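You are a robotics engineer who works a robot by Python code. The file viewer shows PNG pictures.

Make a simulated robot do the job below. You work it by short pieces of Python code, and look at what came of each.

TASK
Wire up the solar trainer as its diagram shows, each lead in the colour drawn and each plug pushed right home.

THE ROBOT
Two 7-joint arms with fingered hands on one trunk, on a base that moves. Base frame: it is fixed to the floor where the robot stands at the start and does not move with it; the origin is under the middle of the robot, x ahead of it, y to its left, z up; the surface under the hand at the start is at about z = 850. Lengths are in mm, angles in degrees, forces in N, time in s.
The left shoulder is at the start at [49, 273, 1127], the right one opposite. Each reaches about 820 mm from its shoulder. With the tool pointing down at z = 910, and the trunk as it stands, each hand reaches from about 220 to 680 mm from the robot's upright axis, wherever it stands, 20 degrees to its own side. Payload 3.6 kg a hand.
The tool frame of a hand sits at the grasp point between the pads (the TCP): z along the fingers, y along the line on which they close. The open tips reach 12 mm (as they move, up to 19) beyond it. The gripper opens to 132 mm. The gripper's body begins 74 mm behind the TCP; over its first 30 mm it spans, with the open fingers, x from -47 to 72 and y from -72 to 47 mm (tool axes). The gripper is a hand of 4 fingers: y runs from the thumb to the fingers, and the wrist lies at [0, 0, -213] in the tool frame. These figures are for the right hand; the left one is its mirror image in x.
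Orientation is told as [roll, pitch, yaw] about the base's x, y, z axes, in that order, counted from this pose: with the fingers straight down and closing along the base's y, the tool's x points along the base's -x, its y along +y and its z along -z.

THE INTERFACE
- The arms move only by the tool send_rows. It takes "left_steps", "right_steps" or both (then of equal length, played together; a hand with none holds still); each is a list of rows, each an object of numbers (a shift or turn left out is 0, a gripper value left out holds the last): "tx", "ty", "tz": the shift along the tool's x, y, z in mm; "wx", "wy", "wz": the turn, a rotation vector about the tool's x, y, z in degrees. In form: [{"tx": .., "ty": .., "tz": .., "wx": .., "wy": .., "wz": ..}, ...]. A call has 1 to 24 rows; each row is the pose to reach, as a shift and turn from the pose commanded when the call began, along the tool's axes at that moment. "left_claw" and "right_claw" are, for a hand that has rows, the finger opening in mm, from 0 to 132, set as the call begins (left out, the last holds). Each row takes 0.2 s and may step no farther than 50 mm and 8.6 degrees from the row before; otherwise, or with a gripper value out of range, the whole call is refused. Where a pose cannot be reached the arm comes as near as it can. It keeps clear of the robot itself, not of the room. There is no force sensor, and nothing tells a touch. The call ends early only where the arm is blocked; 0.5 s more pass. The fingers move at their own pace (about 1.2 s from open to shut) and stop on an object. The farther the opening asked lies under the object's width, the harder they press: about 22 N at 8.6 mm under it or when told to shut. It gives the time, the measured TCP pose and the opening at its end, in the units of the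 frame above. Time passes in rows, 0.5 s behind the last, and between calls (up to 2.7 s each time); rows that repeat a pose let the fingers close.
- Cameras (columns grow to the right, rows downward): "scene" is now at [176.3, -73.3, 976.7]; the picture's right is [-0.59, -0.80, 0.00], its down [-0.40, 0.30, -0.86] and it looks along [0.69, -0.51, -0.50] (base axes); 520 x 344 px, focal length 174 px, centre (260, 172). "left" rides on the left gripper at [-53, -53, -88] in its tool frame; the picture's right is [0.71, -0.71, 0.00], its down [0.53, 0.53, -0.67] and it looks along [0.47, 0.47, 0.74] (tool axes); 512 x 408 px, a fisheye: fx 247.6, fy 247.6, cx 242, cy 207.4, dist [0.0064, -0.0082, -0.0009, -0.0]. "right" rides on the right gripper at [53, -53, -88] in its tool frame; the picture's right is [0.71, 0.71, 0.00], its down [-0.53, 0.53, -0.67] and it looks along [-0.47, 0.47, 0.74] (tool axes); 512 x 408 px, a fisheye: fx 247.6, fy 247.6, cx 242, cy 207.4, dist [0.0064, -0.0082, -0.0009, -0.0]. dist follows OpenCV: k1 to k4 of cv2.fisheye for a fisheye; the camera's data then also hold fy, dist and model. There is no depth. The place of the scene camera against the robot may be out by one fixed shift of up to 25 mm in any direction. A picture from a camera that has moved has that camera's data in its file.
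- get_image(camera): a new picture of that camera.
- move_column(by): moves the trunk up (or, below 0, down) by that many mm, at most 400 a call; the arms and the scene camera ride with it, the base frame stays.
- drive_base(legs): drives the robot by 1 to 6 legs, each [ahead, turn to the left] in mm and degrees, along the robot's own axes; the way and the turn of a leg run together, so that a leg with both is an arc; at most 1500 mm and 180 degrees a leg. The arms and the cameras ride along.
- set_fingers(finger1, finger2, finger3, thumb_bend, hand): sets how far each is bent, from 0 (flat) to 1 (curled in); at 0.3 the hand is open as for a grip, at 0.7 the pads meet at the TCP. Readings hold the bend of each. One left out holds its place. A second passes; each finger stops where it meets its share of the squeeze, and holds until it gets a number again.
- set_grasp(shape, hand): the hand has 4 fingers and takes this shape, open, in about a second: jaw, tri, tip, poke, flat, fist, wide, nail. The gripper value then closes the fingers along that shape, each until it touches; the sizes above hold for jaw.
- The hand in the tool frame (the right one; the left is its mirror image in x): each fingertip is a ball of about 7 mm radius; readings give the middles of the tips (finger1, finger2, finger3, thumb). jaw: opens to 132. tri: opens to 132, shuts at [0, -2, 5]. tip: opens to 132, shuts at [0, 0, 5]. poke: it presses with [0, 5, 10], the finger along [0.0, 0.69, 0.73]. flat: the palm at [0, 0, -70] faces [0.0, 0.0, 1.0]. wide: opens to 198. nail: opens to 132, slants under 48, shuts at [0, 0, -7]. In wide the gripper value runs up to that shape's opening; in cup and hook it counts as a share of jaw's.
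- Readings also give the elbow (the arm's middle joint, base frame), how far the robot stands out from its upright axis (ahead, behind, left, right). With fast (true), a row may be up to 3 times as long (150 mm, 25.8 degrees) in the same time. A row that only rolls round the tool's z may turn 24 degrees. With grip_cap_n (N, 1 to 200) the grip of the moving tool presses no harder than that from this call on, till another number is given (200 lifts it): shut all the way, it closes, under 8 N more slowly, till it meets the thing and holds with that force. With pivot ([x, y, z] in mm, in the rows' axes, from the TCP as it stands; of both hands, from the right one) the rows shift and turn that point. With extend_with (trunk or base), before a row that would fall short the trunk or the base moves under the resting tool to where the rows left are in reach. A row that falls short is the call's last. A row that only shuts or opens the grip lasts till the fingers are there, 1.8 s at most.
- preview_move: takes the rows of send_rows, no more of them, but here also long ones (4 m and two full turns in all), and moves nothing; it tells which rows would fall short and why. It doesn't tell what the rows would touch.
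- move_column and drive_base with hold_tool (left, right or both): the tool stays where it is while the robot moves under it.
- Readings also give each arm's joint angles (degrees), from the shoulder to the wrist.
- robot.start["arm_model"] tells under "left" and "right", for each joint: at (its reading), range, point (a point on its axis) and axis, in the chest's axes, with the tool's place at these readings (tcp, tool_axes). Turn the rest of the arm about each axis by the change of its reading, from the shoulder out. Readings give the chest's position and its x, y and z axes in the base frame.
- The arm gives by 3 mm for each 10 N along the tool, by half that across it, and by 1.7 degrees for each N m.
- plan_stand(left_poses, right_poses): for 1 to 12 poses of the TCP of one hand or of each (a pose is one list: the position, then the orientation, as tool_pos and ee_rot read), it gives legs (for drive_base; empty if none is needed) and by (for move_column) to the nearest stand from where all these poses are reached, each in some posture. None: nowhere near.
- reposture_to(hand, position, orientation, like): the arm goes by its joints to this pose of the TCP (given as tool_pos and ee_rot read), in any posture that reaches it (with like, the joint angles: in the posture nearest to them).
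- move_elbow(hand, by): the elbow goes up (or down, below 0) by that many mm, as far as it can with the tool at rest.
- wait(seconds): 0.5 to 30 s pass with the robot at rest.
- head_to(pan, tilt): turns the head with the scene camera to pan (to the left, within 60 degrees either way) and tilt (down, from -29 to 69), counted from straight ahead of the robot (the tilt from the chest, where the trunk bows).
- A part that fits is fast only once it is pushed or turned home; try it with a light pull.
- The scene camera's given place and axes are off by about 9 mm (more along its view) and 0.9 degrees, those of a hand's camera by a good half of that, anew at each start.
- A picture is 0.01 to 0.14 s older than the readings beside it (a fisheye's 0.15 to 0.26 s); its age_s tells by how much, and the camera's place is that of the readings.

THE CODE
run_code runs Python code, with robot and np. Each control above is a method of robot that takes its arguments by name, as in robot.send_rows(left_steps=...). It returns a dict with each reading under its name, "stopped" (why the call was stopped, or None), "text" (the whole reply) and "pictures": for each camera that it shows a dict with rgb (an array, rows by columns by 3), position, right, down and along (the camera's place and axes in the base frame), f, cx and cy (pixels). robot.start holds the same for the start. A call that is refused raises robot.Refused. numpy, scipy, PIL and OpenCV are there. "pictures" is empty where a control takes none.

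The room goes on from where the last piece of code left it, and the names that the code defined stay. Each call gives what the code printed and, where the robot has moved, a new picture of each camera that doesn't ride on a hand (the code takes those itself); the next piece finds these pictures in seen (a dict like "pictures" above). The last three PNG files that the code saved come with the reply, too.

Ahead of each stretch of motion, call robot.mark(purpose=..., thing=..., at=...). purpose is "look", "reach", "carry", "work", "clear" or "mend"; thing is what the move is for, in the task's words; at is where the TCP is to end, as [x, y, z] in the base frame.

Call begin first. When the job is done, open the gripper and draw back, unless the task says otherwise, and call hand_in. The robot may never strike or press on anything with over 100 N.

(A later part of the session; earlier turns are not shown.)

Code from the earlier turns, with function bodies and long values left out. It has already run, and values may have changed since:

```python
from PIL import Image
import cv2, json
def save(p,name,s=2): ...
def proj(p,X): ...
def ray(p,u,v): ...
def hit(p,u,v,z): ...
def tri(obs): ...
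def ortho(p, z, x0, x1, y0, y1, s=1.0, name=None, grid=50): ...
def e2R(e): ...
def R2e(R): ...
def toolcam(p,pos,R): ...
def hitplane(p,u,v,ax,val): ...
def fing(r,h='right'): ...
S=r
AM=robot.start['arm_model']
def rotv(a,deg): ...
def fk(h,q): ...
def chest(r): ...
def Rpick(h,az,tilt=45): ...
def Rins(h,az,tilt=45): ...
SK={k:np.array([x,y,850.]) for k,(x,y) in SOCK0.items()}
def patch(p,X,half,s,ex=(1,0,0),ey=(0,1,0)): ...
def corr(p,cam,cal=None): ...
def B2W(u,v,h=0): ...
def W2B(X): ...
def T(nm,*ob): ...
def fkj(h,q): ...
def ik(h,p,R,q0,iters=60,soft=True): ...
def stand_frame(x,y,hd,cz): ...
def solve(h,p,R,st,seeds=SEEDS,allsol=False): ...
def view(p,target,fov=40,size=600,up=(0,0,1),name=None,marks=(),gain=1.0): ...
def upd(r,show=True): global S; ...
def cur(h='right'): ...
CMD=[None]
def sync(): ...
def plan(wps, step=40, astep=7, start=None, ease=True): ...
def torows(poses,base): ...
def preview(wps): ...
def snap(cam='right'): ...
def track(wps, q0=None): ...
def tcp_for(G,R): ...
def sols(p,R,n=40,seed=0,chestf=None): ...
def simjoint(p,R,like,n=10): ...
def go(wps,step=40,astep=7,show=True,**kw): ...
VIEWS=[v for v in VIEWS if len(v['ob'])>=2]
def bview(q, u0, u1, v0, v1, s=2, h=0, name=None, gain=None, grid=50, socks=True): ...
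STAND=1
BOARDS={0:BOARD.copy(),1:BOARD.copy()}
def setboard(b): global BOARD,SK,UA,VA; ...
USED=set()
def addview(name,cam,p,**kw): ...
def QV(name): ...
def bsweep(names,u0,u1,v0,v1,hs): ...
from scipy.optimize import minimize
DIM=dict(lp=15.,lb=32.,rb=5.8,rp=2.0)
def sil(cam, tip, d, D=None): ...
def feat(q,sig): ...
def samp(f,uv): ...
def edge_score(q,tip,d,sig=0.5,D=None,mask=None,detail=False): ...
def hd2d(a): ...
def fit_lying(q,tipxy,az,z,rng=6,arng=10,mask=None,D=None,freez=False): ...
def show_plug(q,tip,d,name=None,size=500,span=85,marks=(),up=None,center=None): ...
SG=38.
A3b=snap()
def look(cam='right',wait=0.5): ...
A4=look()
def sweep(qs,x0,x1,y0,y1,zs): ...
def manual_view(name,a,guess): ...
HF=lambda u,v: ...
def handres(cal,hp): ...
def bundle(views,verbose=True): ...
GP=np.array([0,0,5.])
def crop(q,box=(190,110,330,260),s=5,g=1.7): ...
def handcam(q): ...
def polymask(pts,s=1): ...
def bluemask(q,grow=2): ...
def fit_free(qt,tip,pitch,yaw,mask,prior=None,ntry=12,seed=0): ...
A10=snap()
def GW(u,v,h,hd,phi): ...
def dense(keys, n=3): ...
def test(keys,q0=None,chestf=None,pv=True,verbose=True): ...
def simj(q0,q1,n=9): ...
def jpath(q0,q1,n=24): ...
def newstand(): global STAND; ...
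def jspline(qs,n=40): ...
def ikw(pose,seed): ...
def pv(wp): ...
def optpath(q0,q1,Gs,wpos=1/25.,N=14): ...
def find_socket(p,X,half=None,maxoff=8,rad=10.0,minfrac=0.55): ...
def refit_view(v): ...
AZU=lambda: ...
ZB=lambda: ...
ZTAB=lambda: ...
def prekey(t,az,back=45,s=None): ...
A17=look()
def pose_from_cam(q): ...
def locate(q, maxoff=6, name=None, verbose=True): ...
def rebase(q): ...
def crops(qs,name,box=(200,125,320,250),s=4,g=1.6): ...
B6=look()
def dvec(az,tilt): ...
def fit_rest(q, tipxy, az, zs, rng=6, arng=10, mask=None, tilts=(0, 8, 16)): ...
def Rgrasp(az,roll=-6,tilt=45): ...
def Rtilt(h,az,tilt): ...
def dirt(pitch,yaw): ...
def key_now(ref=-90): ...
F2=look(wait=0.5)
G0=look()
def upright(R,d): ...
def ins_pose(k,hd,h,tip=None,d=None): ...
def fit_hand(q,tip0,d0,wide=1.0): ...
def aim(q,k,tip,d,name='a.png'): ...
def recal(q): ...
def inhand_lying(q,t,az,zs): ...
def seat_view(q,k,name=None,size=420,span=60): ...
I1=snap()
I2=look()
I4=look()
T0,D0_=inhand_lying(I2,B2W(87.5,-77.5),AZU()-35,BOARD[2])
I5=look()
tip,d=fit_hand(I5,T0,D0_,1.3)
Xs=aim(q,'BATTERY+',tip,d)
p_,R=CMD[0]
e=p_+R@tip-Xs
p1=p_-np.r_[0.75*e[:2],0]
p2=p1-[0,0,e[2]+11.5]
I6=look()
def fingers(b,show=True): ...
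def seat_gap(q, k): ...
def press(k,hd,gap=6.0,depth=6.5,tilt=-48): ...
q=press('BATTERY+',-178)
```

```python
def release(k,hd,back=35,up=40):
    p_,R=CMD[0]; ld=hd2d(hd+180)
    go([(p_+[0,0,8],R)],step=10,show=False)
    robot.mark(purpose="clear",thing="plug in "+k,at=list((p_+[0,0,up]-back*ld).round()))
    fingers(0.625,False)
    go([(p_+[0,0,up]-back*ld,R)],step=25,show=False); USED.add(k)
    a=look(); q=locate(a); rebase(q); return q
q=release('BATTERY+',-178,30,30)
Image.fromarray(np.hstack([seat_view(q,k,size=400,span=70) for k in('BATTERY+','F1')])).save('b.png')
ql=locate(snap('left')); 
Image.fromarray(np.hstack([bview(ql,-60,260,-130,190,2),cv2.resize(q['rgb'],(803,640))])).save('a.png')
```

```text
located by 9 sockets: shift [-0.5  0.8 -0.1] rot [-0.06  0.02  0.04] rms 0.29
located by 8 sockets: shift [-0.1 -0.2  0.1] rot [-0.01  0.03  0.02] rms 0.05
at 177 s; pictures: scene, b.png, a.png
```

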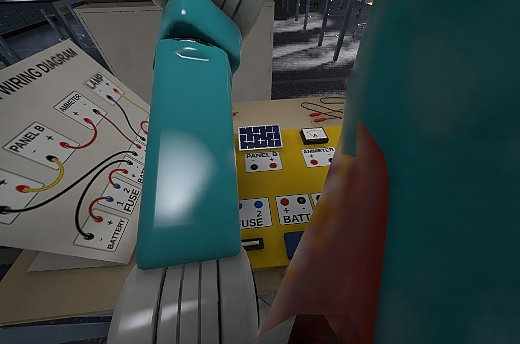

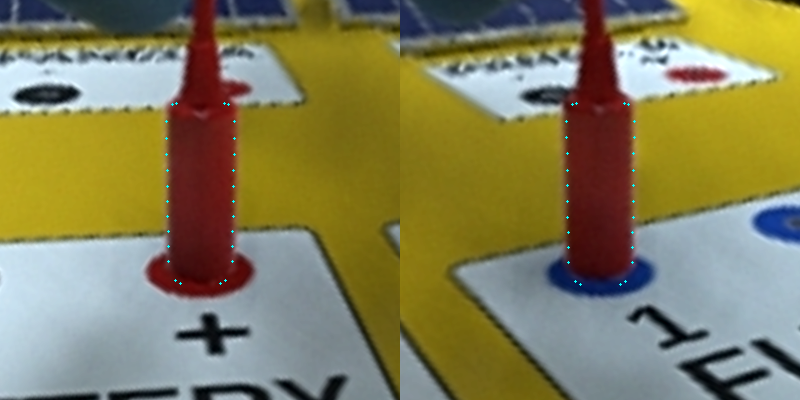

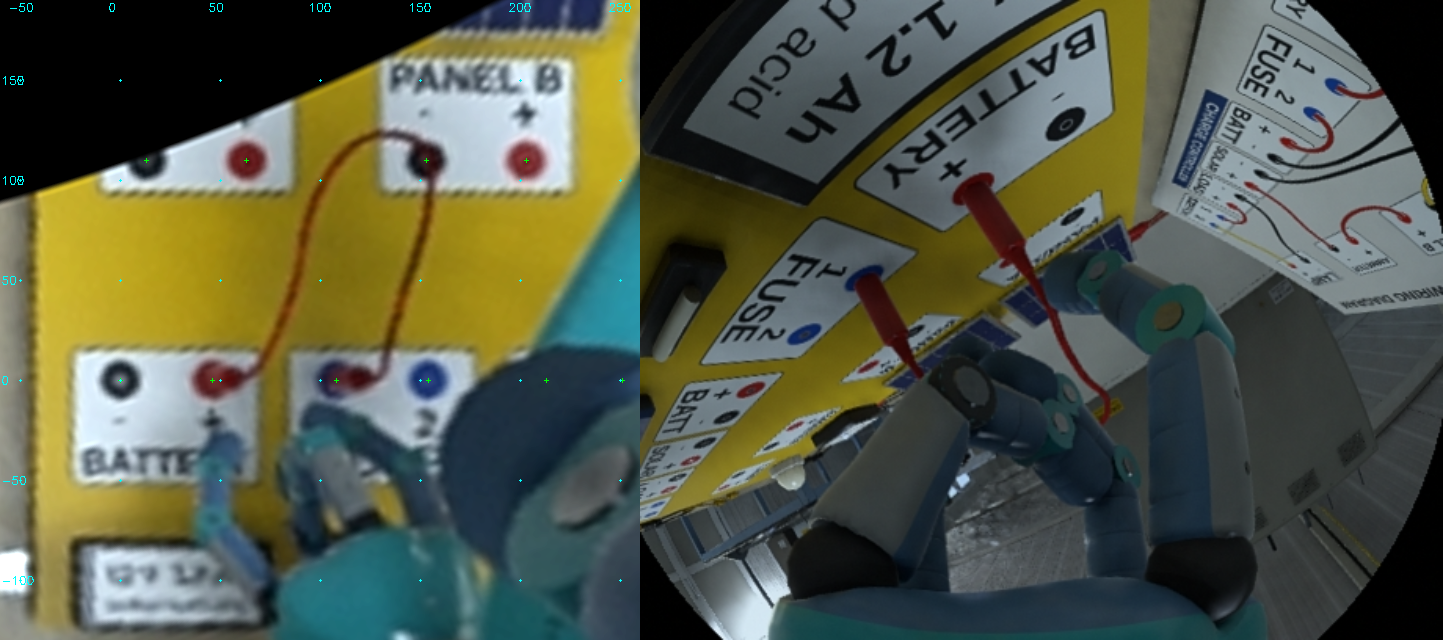

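```python
def oldview(name,*a,**k):
    v=[v for v in VIEWS if v['name']==name][0]; setboard(BOARDS[v['stand']]); im=bview(QV(name),*a,**k); setboard(BOARDS[STAND]); return im
Image.fromarray(np.hstack([oldview('A13',-240,160,290,490,2,h=-23),oldview('right',-240,160,290,490,2,h=-23)])).save('a.png')
Image.fromarray(np.hstack([oldview('A14',340,840,-120,500,1.4,h=-23),oldview('F2',340,840,-120,500,1.4,h=-23)])).save('b.png')
```

```text
at 177 s; pictures: a.png, b.png
```

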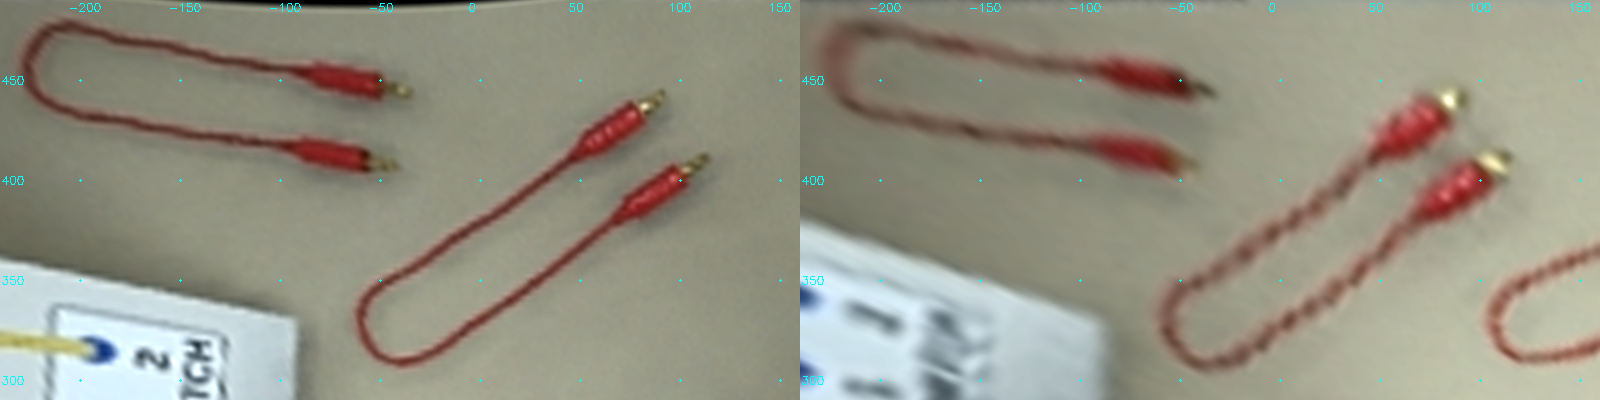

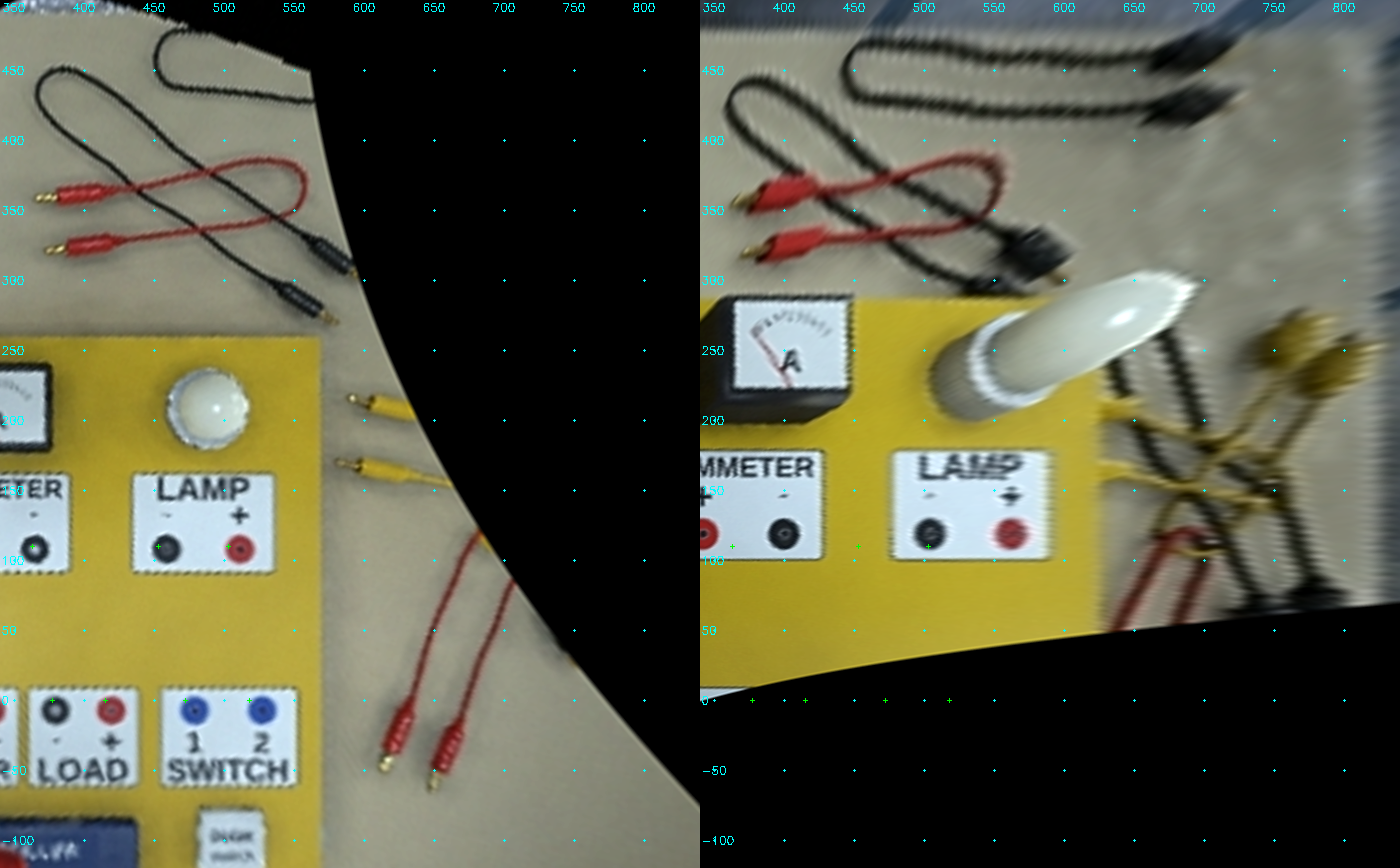

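```python
HT=-22.8   # plug axis height on the table, against the board top
tR=B2W(114,413,HT); azR=AZU()+36
kp=prekey(tR,azR,45,35); print(np.round(kp))
k0=key_now(-170); print(np.round(k0))
DZ=205
keys=[k0,(150,-38,80,-150,80),(235,30,110,-118,48),(220,170,170,-90,20),(kp[0],kp[1],kp[2]+DZ+10,azR,0)]
qs,e=test(keys)
cf=stand_frame(-60.2,-92.3,39.6,1348-DZ)
test([kp,[*W2B(tR-35*hd2d(azR)+[0,0,3]),azR,0]],q0=qs[-1],chestf=cf,pv=False);
```

```text
[ 60. 374.  10. -69.   0.]
[  55.  -26.   60. -178.   93.]
err 35.2 margin [79. 35.  2.  2. 81.  2.  4.] maxstep 33.0 end [  83.   48. -109.   63.   81.  -93.  -39.] elb [ 450. -206. 1368.]
    right hand would fall short: row 7, 8, 9, 10, 11, 12, 13, 14, 15, 16, 17, 18, 19, 20, 21, 22 (row 7: joint 3, 4 at its end (1 is at the shoulder); short by 16.0 mm and 5.0 degrees; another posture of the arm reaches the last pose;
err 0.0 margin [ 87.  73.  37.  63.  84.  24. 135.] maxstep 2.0 end [  81.   51. -110.   65.   79.  -89.  -37.] elb [ 466. -222. 1144.]
at 177 s; pictures: scene
```

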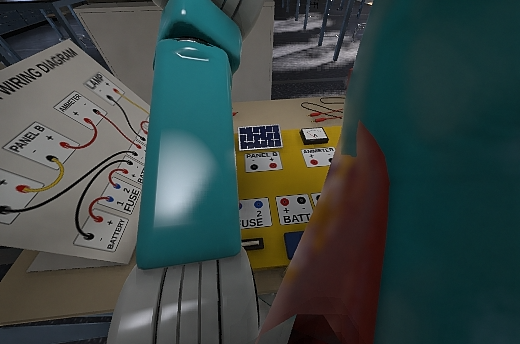

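```python
keys=[k0,(140,-38,68,-160,82),(190,-5,72,-135,52),(218,80,88,-108,25),(180,230,150,-85,8),(kp[0],kp[1],kp[2]+DZ+10,azR,0)]
qs,e=test(keys); wp=dense(keys)
if pv(wp):
    robot.mark(purpose="reach",thing="red lead behind panel A",at=list((tR-35*hd2d(azR)).round()))
    go(wp); J0=look(); q=locate(J0)
    f,t,az,tl=fit_rest(q,tR,azR,BOARD[2]-28.5,rng=6,arng=5,mask=bluemask(J0),tilts=(0,)); print(W2B(t).round(1),az-AZU())
    save(J0,'a.png')
```

```text
err 0.3 margin [87. 36. 22.  2. 81.  2.  3.] maxstep 14.0 end [  83.   48. -109.   63.   81.  -93.  -39.] elb [ 450. -206. 1368.]
    every row is in reach
  preview 25 rows: every row is in reach
t 182.6 stop None pos [640.1, -131.1, 1081.2] [-45.2, 0.3, 21.4] q [89.4, 45.7, -121.9, 62.8, 90.5, -87.1, -39.2] elb [444.3, -190.2, 1384.3] chest [-62.6, -89.3, 1347.9] [-60.2, -92.3, 39.6]
  meas-cmd [-0.2 -1.2  2. ] [-0.3  0.2  0. ]
located by 2 sockets: shift [ 0.4 -0.1 -0.1] rot [ 0.01 -0.04  0.  ] rms 0.03
  fit by tilt [(0, np.float64(42.1))]
[113.2 413.4 -22.8] 48.56301165280995
at 183 s; pictures: scene, a.png
```

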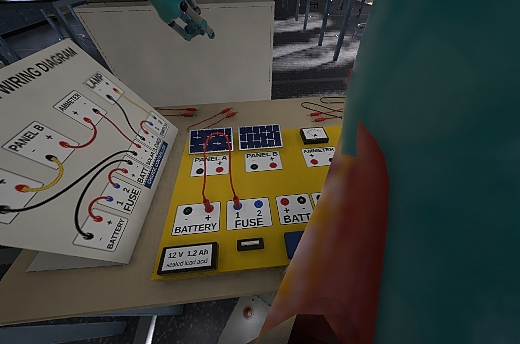

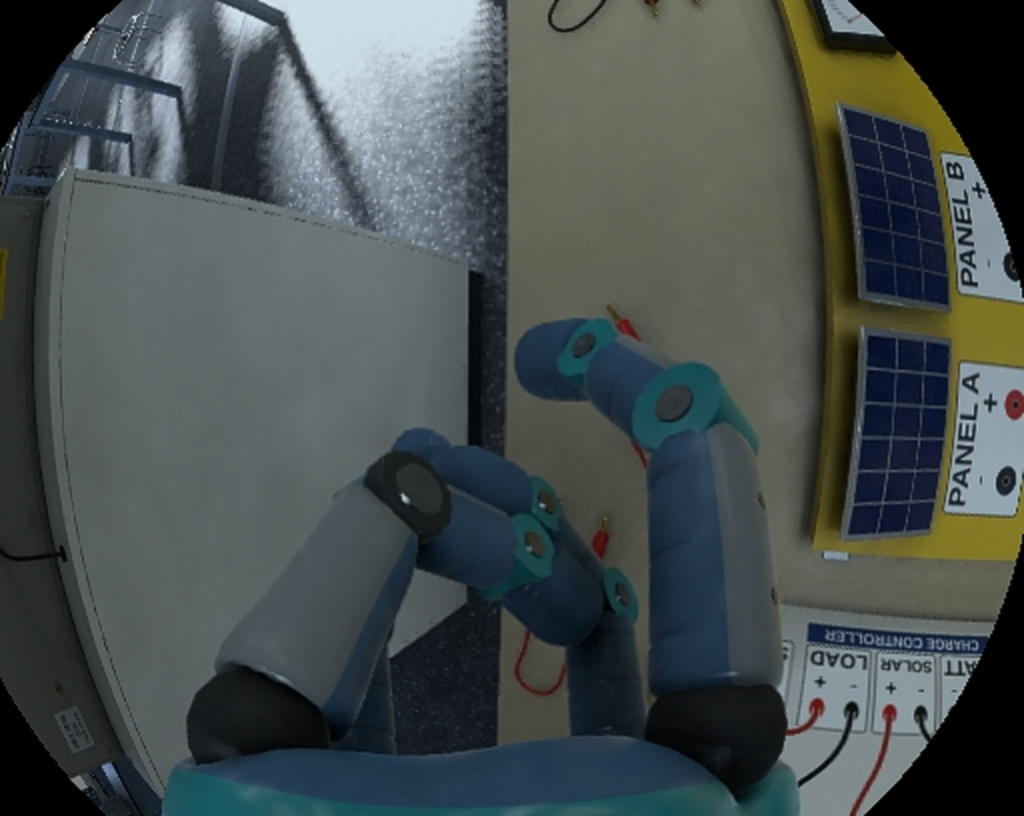

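```python
upd(robot.move_column(by=-DZ)); sync()
ZS=lambda: BOARD[2]-28.5
def approach_fit(t,az,zs,rng=8,arng=10,tilts=(0,),name='b.png',full='a.png'):
    a=look(); q=locate(a) if zs>BOARD[2]-5 else a; rebase(q)
    f,t2,az2,tl=fit_rest(q,t,az,zs,rng=rng,arng=arng,mask=bluemask(a),tilts=tilts); print('plug tip',W2B(t2).round(1),'heading',round(az2-AZU(),1),'tilt',tl)
    im=show_plug(q,t2,dvec(az2,tl),size=408)
    g=min(2.0,235/max(np.percentile(a['rgb'].max(2),97),1))
    Image.fromarray(np.hstack([im,np.clip(a['rgb']*float(g),0,255).astype(np.uint8)])).save(name); return t2,az2,tl
t,az,tl=approach_fit(tR,azR,ZS()); print(np.round(key_now(),1))
```

```text
t 186.1 stop None pos [641.1, -128.1, 876.4] [-45.2, 0.2, 21.5] q [72.0, 51.2, -81.8, 65.7, 61.5, -106.1, -42.5] elb [457.6, -237.0, 1118.8] chest [-59.5, -85.7, 1143.9] [-60.2, -92.3, 39.6]
  fit by tilt [(0, np.float64(63.3))]
plug tip [114.1 411.5 -22.8] heading 33.9 tilt 0
[ 6.040e+01  3.746e+02  2.080e+01 -6.850e+01 -2.000e-01]
at 187 s; pictures: scene, b.png
```

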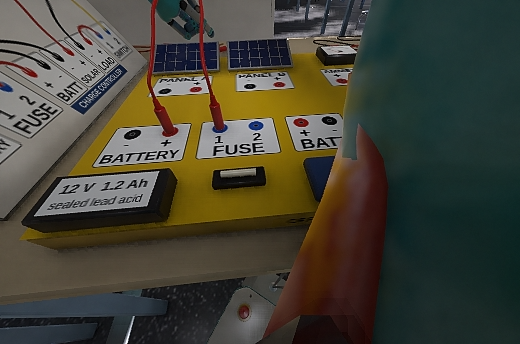

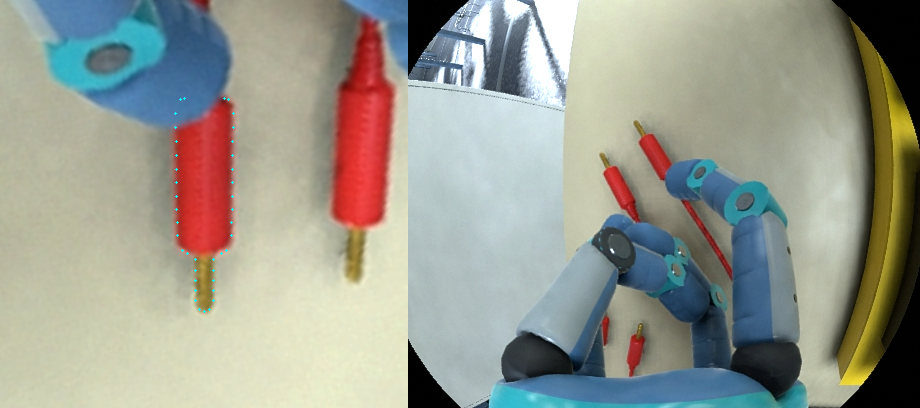

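```python
def fit_dims(obs):
    # obs: (camera, tip, heading) of plugs lying at a known height; fits the plug's sizes
    def sc(x):
        D=dict(lp=x[0],lb=x[1],rb=x[2],rp=x[3]); s=0
        for i,(q,t,az,m) in enumerate(obs):
            y=x[4+3*i:7+3*i]; d=hd2d(az+2*y[2]); s-=edge_score(q,t+[y[0],y[1],0]+25*(d-hd2d(az)),d,0.4,D,m)
        return s
    x=np.r_[DIM['lp'],DIM['lb'],DIM['rb'],DIM['rp'],np.zeros(3*len(obs))]
    r=minimize(sc,x,method='Powell',options=dict(xtol=.01,ftol=1e-4,direc=np.eye(len(x))*0.3)); return r.x
obs=[]
for a,tg,ag in((F2,(239.2,83.1),-128.1),(B6,(246.8,96.2),-117.6),(G0,(239.2,83.1),-128.1),(I1,(82,-81.7),AZU()-34.3),(A17,(248.3,101.4),-116.9)):
    U0=set(USED); USED.clear(); q=locate(recal(a),verbose=False); USED.update(U0)
    f,t_,az_,_=fit_rest(q,B2W(*tg),ag,BOARD[2],rng=2,arng=0,mask=bluemask(a),tilts=(0,)); obs.append((q,t_,az_,bluemask(a)))
x=fit_dims(obs); print('dims',x[:4].round(2)); DIM.update(lp=x[0],lb=x[1],rb=x[2],rp=x[3])
for q,t_,az_,m in obs: print('board plug free z',round(fit_lying(q,t_,az_,t_[2],rng=0,arng=0,mask=m,freez=True)[0][2]-BOARD[2],1))
a=snap(); m=bluemask(a)
for tg in(t,B2W(92,444,HT)):
    r_=fit_lying(a,tg,az,ZS()+5.75,rng=2,arng=0,mask=m,freez=True); print('table plug free z',r_[0].round(1))
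for a_,tg in((A3b,[589,-355]),(A4,[589,-355]),(A4,[627,-349]),(A10,[627,-349])):
    r_=fit_lying(recal(a_),np.array(tg),-82,ZS()+5.75,rng=4,arng=0,mask=bluemask(a_),freez=True); print('first lead free z',r_[0].round(1))
```

```text
fit by tilt [(0, np.float64(64.4))]
  fit by tilt [(0, np.float64(57.8))]
  fit by tilt [(0, np.float64(60.2))]
  fit by tilt [(0, np.float64(53.3))]
  fit by tilt [(0, np.float64(63.4))]
dims [16.04 30.39  5.69  2.09]
board plug free z 8.5
board plug free z 9.3
board plug free z 6.2
board plug free z 5.1
board plug free z 4.3
table plug free z [ 665.8 -195.9  825. ]
table plug free z [ 699.7 -182.1  827.7]
first lead free z [ 588.8 -354.9  828. ]
first lead free z [ 590.4 -354.5  828.8]
first lead free z [ 627.2 -349.7  828. ]
first lead free z [ 634.1 -349.7  829.2]
at 187 s; pictures: none, as the robot has not moved
```

```python
import inspect
print(t,az,W2B(t),az-AZU())
```

```text
[ 664.43242621 -195.20951306  827.71211968] -70.71879588696729 [114.14916265 411.47223397 -22.75      ] 33.884518473465135
at 187 s; pictures: none, as the robot has not moved
```

```python
a=snap('right'); Image.fromarray(a['rgb']).save('a.png')
s=snap('scene'); Image.fromarray(s['rgb']).resize((1040,688),Image.BICUBIC).save('s.png')
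```

```text
at 187 s; pictures: a.png, s.png
```

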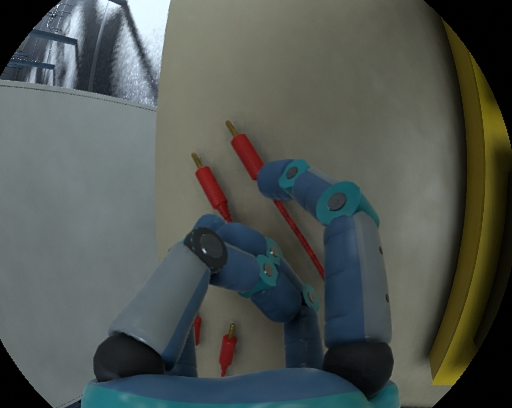

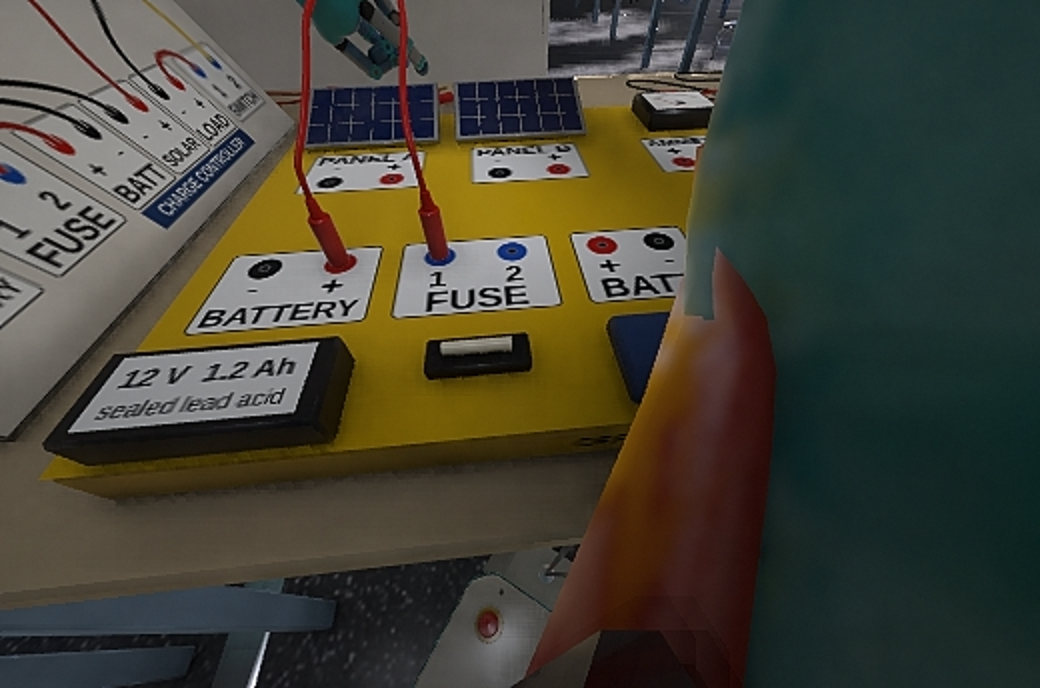

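```python
print(SG,GP,S['right_fingertips'])
R=Rpick('right',az); G=t-35*hd2d(az); G[2]=830.6
print(W2B(G),key_now())
wp=[(tcp_for(G+[0,0,8],R)-6*R[:,2],R),(tcp_for(G,R),R)]
pv(wp)
robot.mark(purpose="reach",thing="plug of the red lead",at=list(tcp_for(G,R).round()))
go(wp,step=15)
fingers(0.695)
a=look(); Image.fromarray(a['rgb']).resize((1024,816),Image.BICUBIC).save('a.png')
TIP,DIR=inhand_lying(a,t,az,ZS())
```

```text
38.0 [0. 0. 5.] [[19.5, -0.7, 5.6], [-0.1, -5.7, -22.7], [-20.4, 0.4, 4.9], [0.1, 22.9, -38.8]]
[ 85.09345906 391.9590054  -19.86211968] [np.float64(60.389629220236735), np.float64(374.55510107006165), np.float64(20.80920691550284), np.float64(-68.51943331741222), np.float64(-0.19802616254425942)]
  preview 2 rows: every row is in reach
t 188.2 stop None pos [649.5, -157.6, 835.0] [-45.0, 0.2, 19.4] q [67.5, 51.0, -82.0, 61.5, 60.2, -101.0, -42.8] elb [457.1, -244.0, 1092.1] chest [-59.2, -85.7, 1143.8] [-60.2, -92.3, 39.6]
  meas-cmd [-2.2  1.2  0.9] [-0.1  0.2  0.1]
  tips [9.9, 0.0, 5.4] [-8.9, 0.3, 5.7]
  fit by tilt [(0, np.float64(49.3))]
tip in tool [ -0.7 -21.4  33.3] dir [-0.045 -0.707  0.706] G over surface 10.6
at 190 s; pictures: scene, a.png
```

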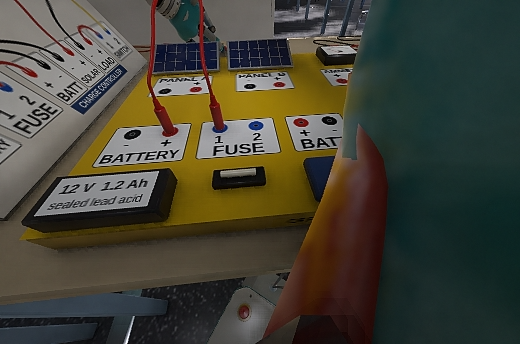

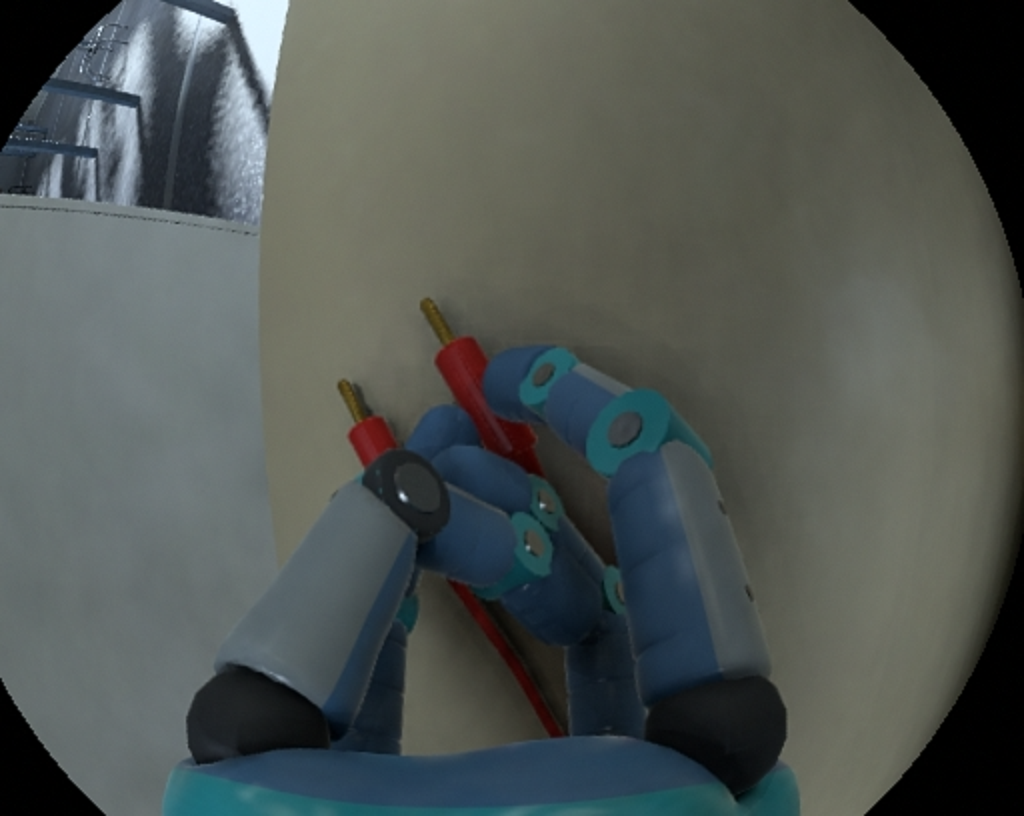

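```python
fingers(0.655)
p_,R=CMD[0]
go([(p_+[0,0,-2.2],R)],step=4)
fingers(0.695)
a=look(); Image.fromarray(a['rgb']).resize((1024,816),Image.BICUBIC).save('a.png')
TIP,DIR=inhand_lying(a,t,az,ZS())
```

```text
tips [13.9, 0.7, 5.7] [-14.4, 0.3, 5.7]
t 191.8 stop None pos [652.0, -158.1, 832.5] [-44.8, 0.1, 19.5] q [67.4, 50.7, -82.0, 60.9, 60.1, -100.7, -43.0] elb [453.1, -243.2, 1093.3] chest [-59.7, -85.7, 1143.9] [-60.2, -92.3, 39.6]
  meas-cmd [0.3 0.7 0.6] [0.2 0.2 0.2]
  tips [9.6, -0.3, 5.8] [-9.8, 0.2, 5.4]
  fit by tilt [(0, np.float64(52.0))]
tip in tool [  0.6 -23.3  30.1] dir [-0.013 -0.71   0.704] G over surface 7.1
at 194 s; pictures: scene, a.png
```

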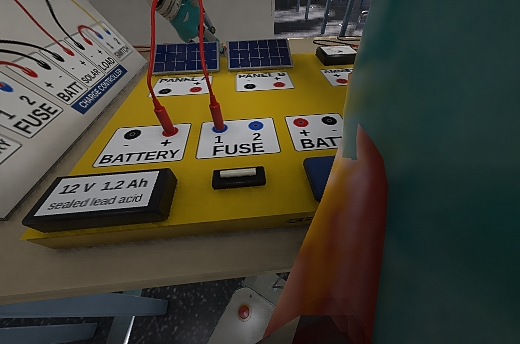

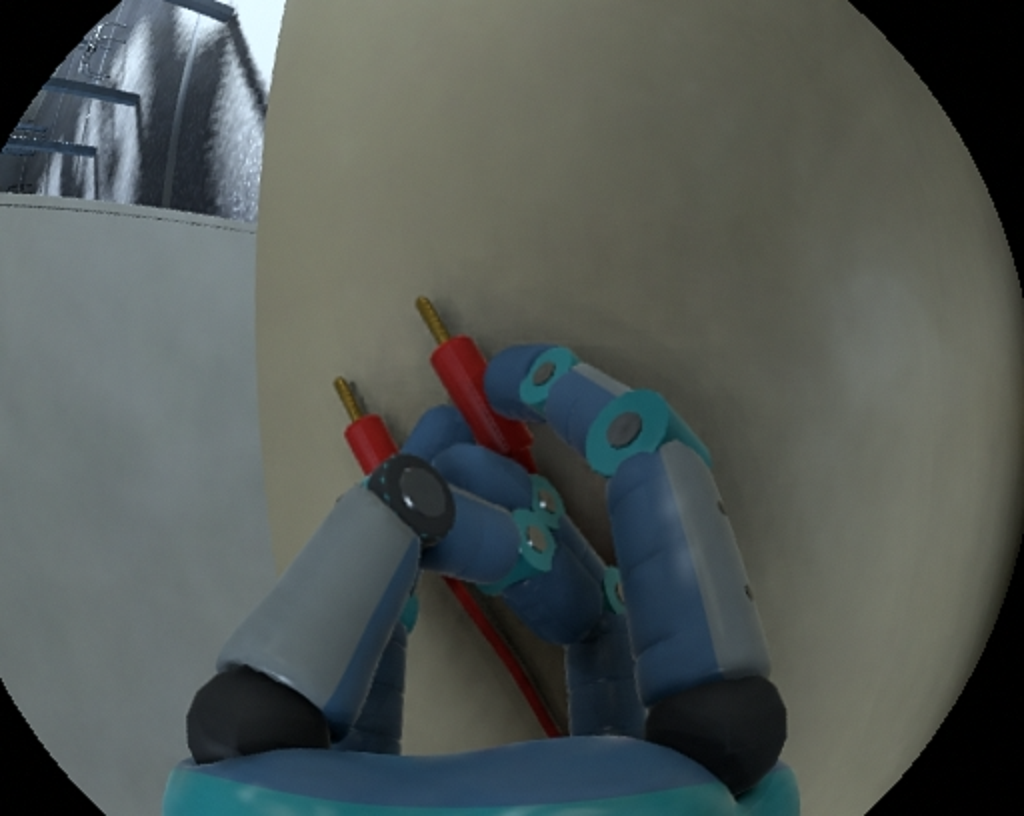

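```python
q=recal(a); pos,R=pose_from_cam(q)
for dz in (-6,-4,-2,0,2,4):
    f,t2,az2,tl=fit_rest(q,t,az,ZS()+dz,rng=8,arng=5,mask=bluemask(q),tilts=(0,))
    print(dz,round(f,1),(t2-t).round(1),round(az2-az,1),(R.T@(t2-pos)).round(1))
f,t2,az2,tl=fit_rest(q,t,az,ZS(),rng=4,arng=5,mask=bluemask(q),tilts=(0,))
tips=[pos+R@np.array(S['right_fingertips'][i]) for i in (0,2)]
show_plug(q,t2,dvec(az2,0),'b.png',size=700,span=85,marks=tips)
print(S['text'])
```

```text
fit by tilt [(0, np.float64(50.0))]
-6 50.0 [ 3.6 -0.6 -6.1] -0.1 [ -2.3 -21.2  36.5]
  fit by tilt [(0, np.float64(51.1))]
-4 51.1 [ 2.3  0.8 -4.1] 1.0 [ -1.5 -21.4  33.8]
  fit by tilt [(0, np.float64(52.1))]
-2 52.1 [ 1.1  0.9 -2.1] 1.1 [ -0.5 -22.4  32. ]
  fit by tilt [(0, np.float64(52.0))]
0 52.0 [-0.1  1.3 -0.1] 1.1 [  0.6 -23.3  30.1]
  fit by tilt [(0, np.float64(49.8))]
2 49.8 [-1.3  1.5  1.9] 1.3 [  1.6 -24.3  28.3]
  fit by tilt [(0, np.float64(48.4))]
4 48.4 [-2.6  2.4  3.9] 1.6 [  2.6 -24.7  25.9]
  fit by tilt [(0, np.float64(52.0))]
clock: 193.6
left_tool_pos: [261.5, 174.0, 1220.6]
left_ee_rot: [0.0, 0.1, 40.0]
left_opening: 131.9
left_shape: jaw
left_bend: [0.3, 0.3, 0.3, 0.3]
left_fingertips: [[-73.4, 0.1, 4.8], [0.0, 72.2, 4.3], [73.3, 0.2, 5.2], [0.1, -73.0, 4.8]]
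left_joint angles: [118.1, 24.2, -61.4, 65.3, -69.0, 111.7, -16.1]
left_elbow: [26.4, 297.9, 1321.4]
right_tool_pos: [652.2, -158.1, 832.6]
right_ee_rot: [-44.8, 0.1, 19.4]
right_opening: 36.3
right_shape: fingers
right_bend: [0.67, 0.87, 0.67, 1.0]
right_fingertips: [[9.6, -0.3, 5.8], [0.9, -6.2, -21.4], [-9.8, 0.2, 5.4], [-0.4, 24.2, -38.8]]
right_joint angles: [67.4, 50.8, -82.0, 61.0, 60.1, -100.6, -43.0]
right_elbow: [453.1, -243.8, 1093.1]
trunk travel left (down, up): [-421.0, 255.0]
robot x, y, heading: [-60.2, -92.3, 39.6]
stands out: [614.0, 258.0, 341.0, 531.0]
chest position: [-59.6, -85.8, 1143.8]
chest axes: [[0.766, 0.6421, -0.0309], [-0.6424, 0.7664, -0.0001], [0.0236, 0.02, 0.9995]]
head pan, tilt: [-60.0, 50.1]
at 194 s; pictures: b.png
```

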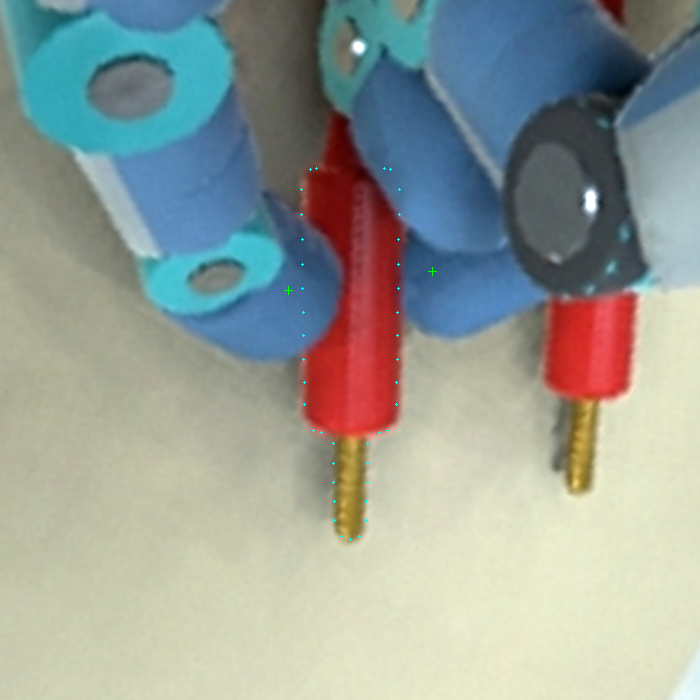

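```python
import time
TIP,DIR=np.array([0.1,-22.9,31.0]),np.array([-0.013,-0.71,0.704]); DIR/=np.linalg.norm(DIR)
rebase(recal(a))
k0=key_now(); print(np.round(k0,1))
cf=stand_frame(-60.2,-92.3,39.6,1394)
print('shoulder',W2B(cf[0]+cf[1]@np.array(AM['right']['point'][1])).round())
k1=[k0[0],k0[1],k0[2]+250,k0[3],k0[4]]
for keys in ([k1,(150,380,330,-75,25),(255,320,390,-85,60),(270,220,385,-95,75),(255,150,290,-105,85),(205,70,130,-118,90),(160,8,60,-128,90),(154,0,45,-128,90)],
             [k1,(150,380,330,-75,25),(255,320,390,-90,50),(270,220,385,-105,60),(255,150,290,-115,75),(205,70,130,-122,88),(160,8,60,-128,90),(154,0,45,-128,90)],):
    qs,e=test(keys,chestf=cf,pv=False); print(qs[::3].round())
```

```text
[ 8.430e+01  3.923e+02 -2.140e+01 -7.040e+01  3.000e-01]
shoulder [339. -70. 546.]
err 4.3 margin [76.  2.  3.  2. 24. 17. 99.] maxstep 27.0 end [  20.   53. -104.  120.  140.   72.  -72.] elb [ 353. -411. 1197.]
[[  70.   58.  -84.   70.   68.  -98.  -41.]
 [  76.   82.  -84.   88.   88.  -89.  -43.]
 [  72.  105.  -80.   99.  106.  -78.  -51.]
 [  69.  124.  -86.  112.  126.  -62.  -60.]
 [  75.  143. -104.  137.  128.  -39.  -58.]
 [  80.  128. -143.  142.  126.    2.  -71.]
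 [  36.   88. -119.  138.  125.   49.  -65.]
 [  22.   60. -106.  127.  139.   71.  -73.]]
err 26.1 margin [65.  2.  5.  2. 51. 17. 53.] maxstep 112.0 end [  21.   52. -106.  120.  -40.  -73.  109.] elb [ 356. -406. 1198.]
[[  70.   59.  -84.   70.   68.  -98.  -42.]
 [  75.   84.  -82.   89.   88.  -90.  -43.]
 [  71.  110.  -79.  105.  107.  -78.  -45.]
 [  70.  132.  -83.  132.  113.  -59.  -27.]
 [ 105.  145. -136.  142.   85.  -44.  -16.]
 [  61.   97. -142.  142.  -51.  -43.  119.]
 [  26.   69. -110.  133.  -43.  -66.  109.]]
at 194 s; pictures: none, as the robot has not moved
```

```python
for keys in ([k1,(150,385,310,-68,35),(250,340,370,-65,75),(270,230,365,-70,88),(255,150,260,-85,90),(205,70,120,-112,90),(160,8,60,-128,90),(154,0,45,-128,90)],
             [k1,(150,385,300,-68,25),(250,340,350,-68,50),(270,230,340,-75,65),(255,150,240,-90,80),(205,70,120,-112,90),(160,8,60,-128,90),(154,0,45,-128,90)],
             [k1,(150,385,300,-70,20),(250,340,350,-75,45),(270,230,340,-85,60),(255,150,220,-100,75),(205,70,110,-118,88),(160,8,60,-128,90),(154,0,45,-128,90)],):
    qs,e=test(keys,chestf=cf,pv=False); print(qs[::2].round())
print(np.array(AM['right']['range']))
```

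```text
err 20.5 margin [84. 17.  3. 10.  5. 18. 58.] maxstep 69.0 end [  19.   53. -104.  120.  140.   72.  -73.] elb [ 351. -412. 1197.]
[[  68.   57.  -84.   68.   67.  -97.  -42.]
 [  71.   72.  -84.   81.   79.  -88.  -46.]
 [  68.   84.  -79.   87.   90.  -81.  -54.]
 [  64.   96.  -75.   89.  107.  -75.  -68.]
 [  58.  105.  -74.   88.  127.  -73.  -86.]
 [  53.  111.  -77.   88.  145.  -72. -100.]
 [  60.  124.  -93.  107.  158.  -62. -108.]
 [  73.  130. -113.  121.  154.  -48. -105.]
 [  86.  126. -142.  129.  158.  -24. -114.]
 [  53.  103. -130.  133.   93.   25.  -42.]
 [  30.   83. -113.  132.  124.   47.  -67.]
 [  21.   60. -106.  127.  138.   70.  -73.]]
err 5.0 margin [85. 18.  6.  9.  4. 18. 63.] maxstep 55.0 end [  19.   53. -104.  120.  140.   72.  -73.] elb [ 352. -412. 1197.]
[[  69.   58.  -84.   70.   67.  -97.  -42.]
 [  71.   75.  -83.   85.   79.  -89.  -46.]
 [  68.   93.  -79.   95.   92.  -81.  -55.]
 [  63.  109.  -78.  102.  109.  -71.  -68.]
 [  60.  121.  -82.  116.  121.  -59.  -70.]
 [  59.  129.  -93.  129.  127.  -42.  -72.]
 [  62.  122. -117.  134.  134.  -15.  -82.]
 [  49.  104. -124.  135.  107.   21.  -54.]
 [  29.   83. -112.  132.  125.   46.  -67.]
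 [  21.   60. -106.  127.  138.   70.  -73.]]
err 0.1 margin [85. 18.  8.  6. 49. 17. 59.] maxstep 97.0 end [  19.   53. -104.  120.  -40.  -72.  107.] elb [ 351. -412. 1197.]
[[  69.   59.  -84.   72.   67.  -98.  -42.]
 [  72.   78.  -84.   88.   80.  -90.  -44.]
 [  69.   96.  -80.   98.   93.  -81.  -51.]
 [  66.  110.  -80.  106.  106.  -71.  -57.]
 [  63.  124.  -84.  124.  113.  -56.  -52.]
 [  60.  129.  -94.  135.  112.  -37.  -48.]
 [  49.  119. -105.  138.   74.   -9.  -13.]
 [  53.  100. -128.  137.  -50.  -28.  111.]
 [  29.   80. -112.  133.  -48.  -52.  111.]
 [  21.   60. -105.  127.  -41.  -70.  107.]]
[[ -66.  170.]
 [ -23.  147.]
 [-147.  147.]
 [   2.  144.]
 [-164.  164.]
 [-115.  115.]
 [-172.  172.]]
at 194 s; pictures: none, as the robot has not moved
```

```python
def qpath(keys,q0=None,chestf=None,it=12):
    wp=dense(keys); c,C=chestf or chest(S); q=np.array(q0 if q0 is not None else S['right_joint angles']); qs=[]; es=[]
    q,e,_=ik('right',C.T@(GW(*keys[0])[0]-c),C.T@GW(*keys[0])[1],q,40); qs.append(q)
    for p,R in wp:
        q,e,pts=ik('right',C.T@(p-c),C.T@R,q,it); qs.append(q); es.append(e)
    return np.array(qs),np.array(es)
def pcost(keys,q0=None,chestf=None):
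    qs,es=qpath(keys,q0,chestf); lo,hi=np.array(AM['right']['range']).T; d=np.diff(qs,axis=0)
    m=np.minimum(qs-lo,hi-qs)
    return np.sum(np.linalg.norm(d,axis=1))/10+np.sum(np.maximum(np.abs(d)-18,0))/3+np.sum(np.maximum(0,10-m)**2)/10+np.sum(np.maximum(0,qs[:,5]+28)**2)/30+np.sum(np.maximum(es-1,0))
def tune(keys,free,q0=None,chestf=None,n=150,sig=None,w=None,seed=0,T=25):
    # free: {(key index, column): (sigma, weight)}
    rng=np.random.default_rng(seed); K0=np.array(keys,float); K=K0.copy(); idx=list(free); sg=np.array([free[i] for i in idx],float)
    f=lambda K:pcost(K,q0,chestf)+0.6*sum(((K[i]-K0[i])/free[i])**2 for i in idx)
    best=f(K); b0=best; t0=time.time()
    for it in range(n):
        K2=K.copy()
        for j in rng.choice(len(idx),min(3,len(idx)),replace=False): K2[idx[j]]+=rng.normal()*sg[j]*(0.8 if it<n/2 else 0.4)
        K2[:,4]=np.clip(K2[:,4],-5,95); v=f(K2)
        if v<best: best=v; K=K2
        if time.time()-t0>T: break
    print('cost',round(b0,1),'->',round(best,1),'in',it); print(K.round()); return [tuple(k) for k in K]
keys=[k1,(150,385,300,-70,20),(250,340,350,-75,45),(270,230,340,-85,60),(255,150,220,-100,75),(205,70,110,-118,88),(160,8,60,-128,90),(154,0,45,-128,90)]
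fr={(i,c):14 for i in range(1,6) for c in (3,4)}; fr.update({(i,0):12 for i in (3,4,5)}); fr.update({(4,2):20,(5,2):15})
K=tune(keys,fr,chestf=cf,n=300)
qs,e=test(K,chestf=cf,pv=False); print(qs[::2].round())
```

```text
cost 157.0 -> 47.5 in 299
[[  84.  392.  229.  -70.    0.]
 [ 150.  385.  300.  -77.   21.]
 [ 250.  340.  350.  -82.   32.]
 [ 261.  230.  340.  -98.   36.]
 [ 243.  150.  200. -111.   35.]
 [ 198.   70.   97. -111.   60.]
 [ 160.    8.   60. -128.   90.]
 [ 154.    0.   45. -128.   90.]]
err 0.1 margin [66. 36. 53.  8. 68. 17. 79.] maxstep 18.0 end [  0.  53. -81. 120. -42. -60.  93.] elb [ 291. -471. 1186.]
[[ 69.  57. -83.  68.  68. -98. -41.]
 [ 72.  74. -84.  82.  81. -91. -40.]
 [ 71.  93. -82.  97.  89. -87. -41.]
 [ 70. 105. -81. 110.  95. -83. -36.]
 [ 69. 111. -81. 128.  96. -79. -12.]
 [ 65. 108. -85. 135.  90. -74.   6.]
 [ 58.  95. -90. 135.  77. -67.  24.]
 [ 50.  85. -94. 135.  58. -60.  40.]
 [ 35.  78. -93. 135.  23. -52.  59.]
 [ 19.  73. -88. 133.  -7. -51.  75.]
 [  4.  64. -82. 129. -33. -57.  89.]
 [  0.  53. -81. 120. -42. -60.  93.]]
at 194 s; pictures: none, as the robot has not moved
```

```python
keys=[k1,(160,388,320,-75,22),(270,350,410,-80,40),(305,240,410,-92,45),(290,150,260,-105,42),(215,75,110,-111,60),(160,8,60,-128,90),(154,0,45,-128,90)]
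fr={(i,c):14 for i in range(1,6) for c in (3,4)}; fr.update({(i,0):10 for i in (3,4,5)}); fr.update({(4,2):20,(5,2):15,(3,1):10,(4,1):15})
K=tune(keys,fr,chestf=cf,n=400,T=40)
qs,e=test(K,chestf=cf,pv=False); print(qs[::2].round())
```

```text
cost 149.3 -> 40.4 in 399
[[  84.  392.  229.  -70.    0.]
 [ 160.  388.  320.  -78.   26.]
 [ 270.  350.  410.  -83.   35.]
 [ 305.  243.  410. -100.   35.]
 [ 291.  168.  255. -115.   23.]
 [ 207.   75.  100. -116.   52.]
 [ 160.    8.   60. -128.   90.]
 [ 154.    0.   45. -128.   90.]]
err 0.1 margin [69. 24. 53.  9. 59. 18. 77.] maxstep 17.0 end [  3.  54. -84. 120. -42. -61.  95.] elb [ 299. -465. 1188.]
[[ 68.  58. -83.  68.  69. -97. -42.]
 [ 72.  75. -83.  82.  82. -91. -42.]
 [ 73.  90. -80.  91.  91. -89. -44.]
 [ 75. 106. -78. 101.  98. -90. -47.]
 [ 74. 117. -78. 116. 102. -89. -34.]
 [ 74. 123. -77. 130. 105. -88. -14.]
 [ 67. 112. -83. 135.  96. -84.   7.]
 [ 59.  98. -89. 134.  86. -78.  23.]
 [ 52.  88. -93. 135.  69. -67.  38.]
 [ 41.  79. -94. 134.  41. -58.  55.]
 [ 29.  74. -91. 135.  13. -55.  70.]
 [ 12.  69. -86. 133. -20. -57.  86.]
 [  3.  59. -84. 126. -40. -61.  94.]]
at 194 s; pictures: none, as the robot has not moved
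```

```python
robot.mark(purpose="carry",thing="red lead to FUSE 2",at=list(GW(*K[-1])[0].round()))
z0=S['right_tool_pos'][2]
r=upd(robot.move_column(by=250)); sync()
print(np.round(key_now(),1),S['right_fingertips'])
a=look(); Image.fromarray(a['rgb']).resize((1024,816),Image.BICUBIC).save('a.png')
s=snap('scene'); Image.fromarray(s['rgb']).resize((1040,688),Image.BICUBIC).save('s.png')
```

```text
t 197.3 stop None pos [652.1, -158.6, 1081.1] [-44.9, 0.2, 19.5] q [56.4, 45.4, -59.8, 57.3, 41.0, -107.7, -51.0] elb [437.1, -244.9, 1298.9] chest [-63.1, -88.2, 1395.3] [-60.2, -92.3, 39.6]
[ 8.480e+01  3.923e+02  2.271e+02 -7.050e+01  1.000e-01] [[9.6, -0.3, 5.8], [-0.5, -4.7, -21.6], [-9.8, 0.2, 5.4], [-0.4, 24.2, -38.8]]
at 198 s; pictures: scene, a.png, s.png
```

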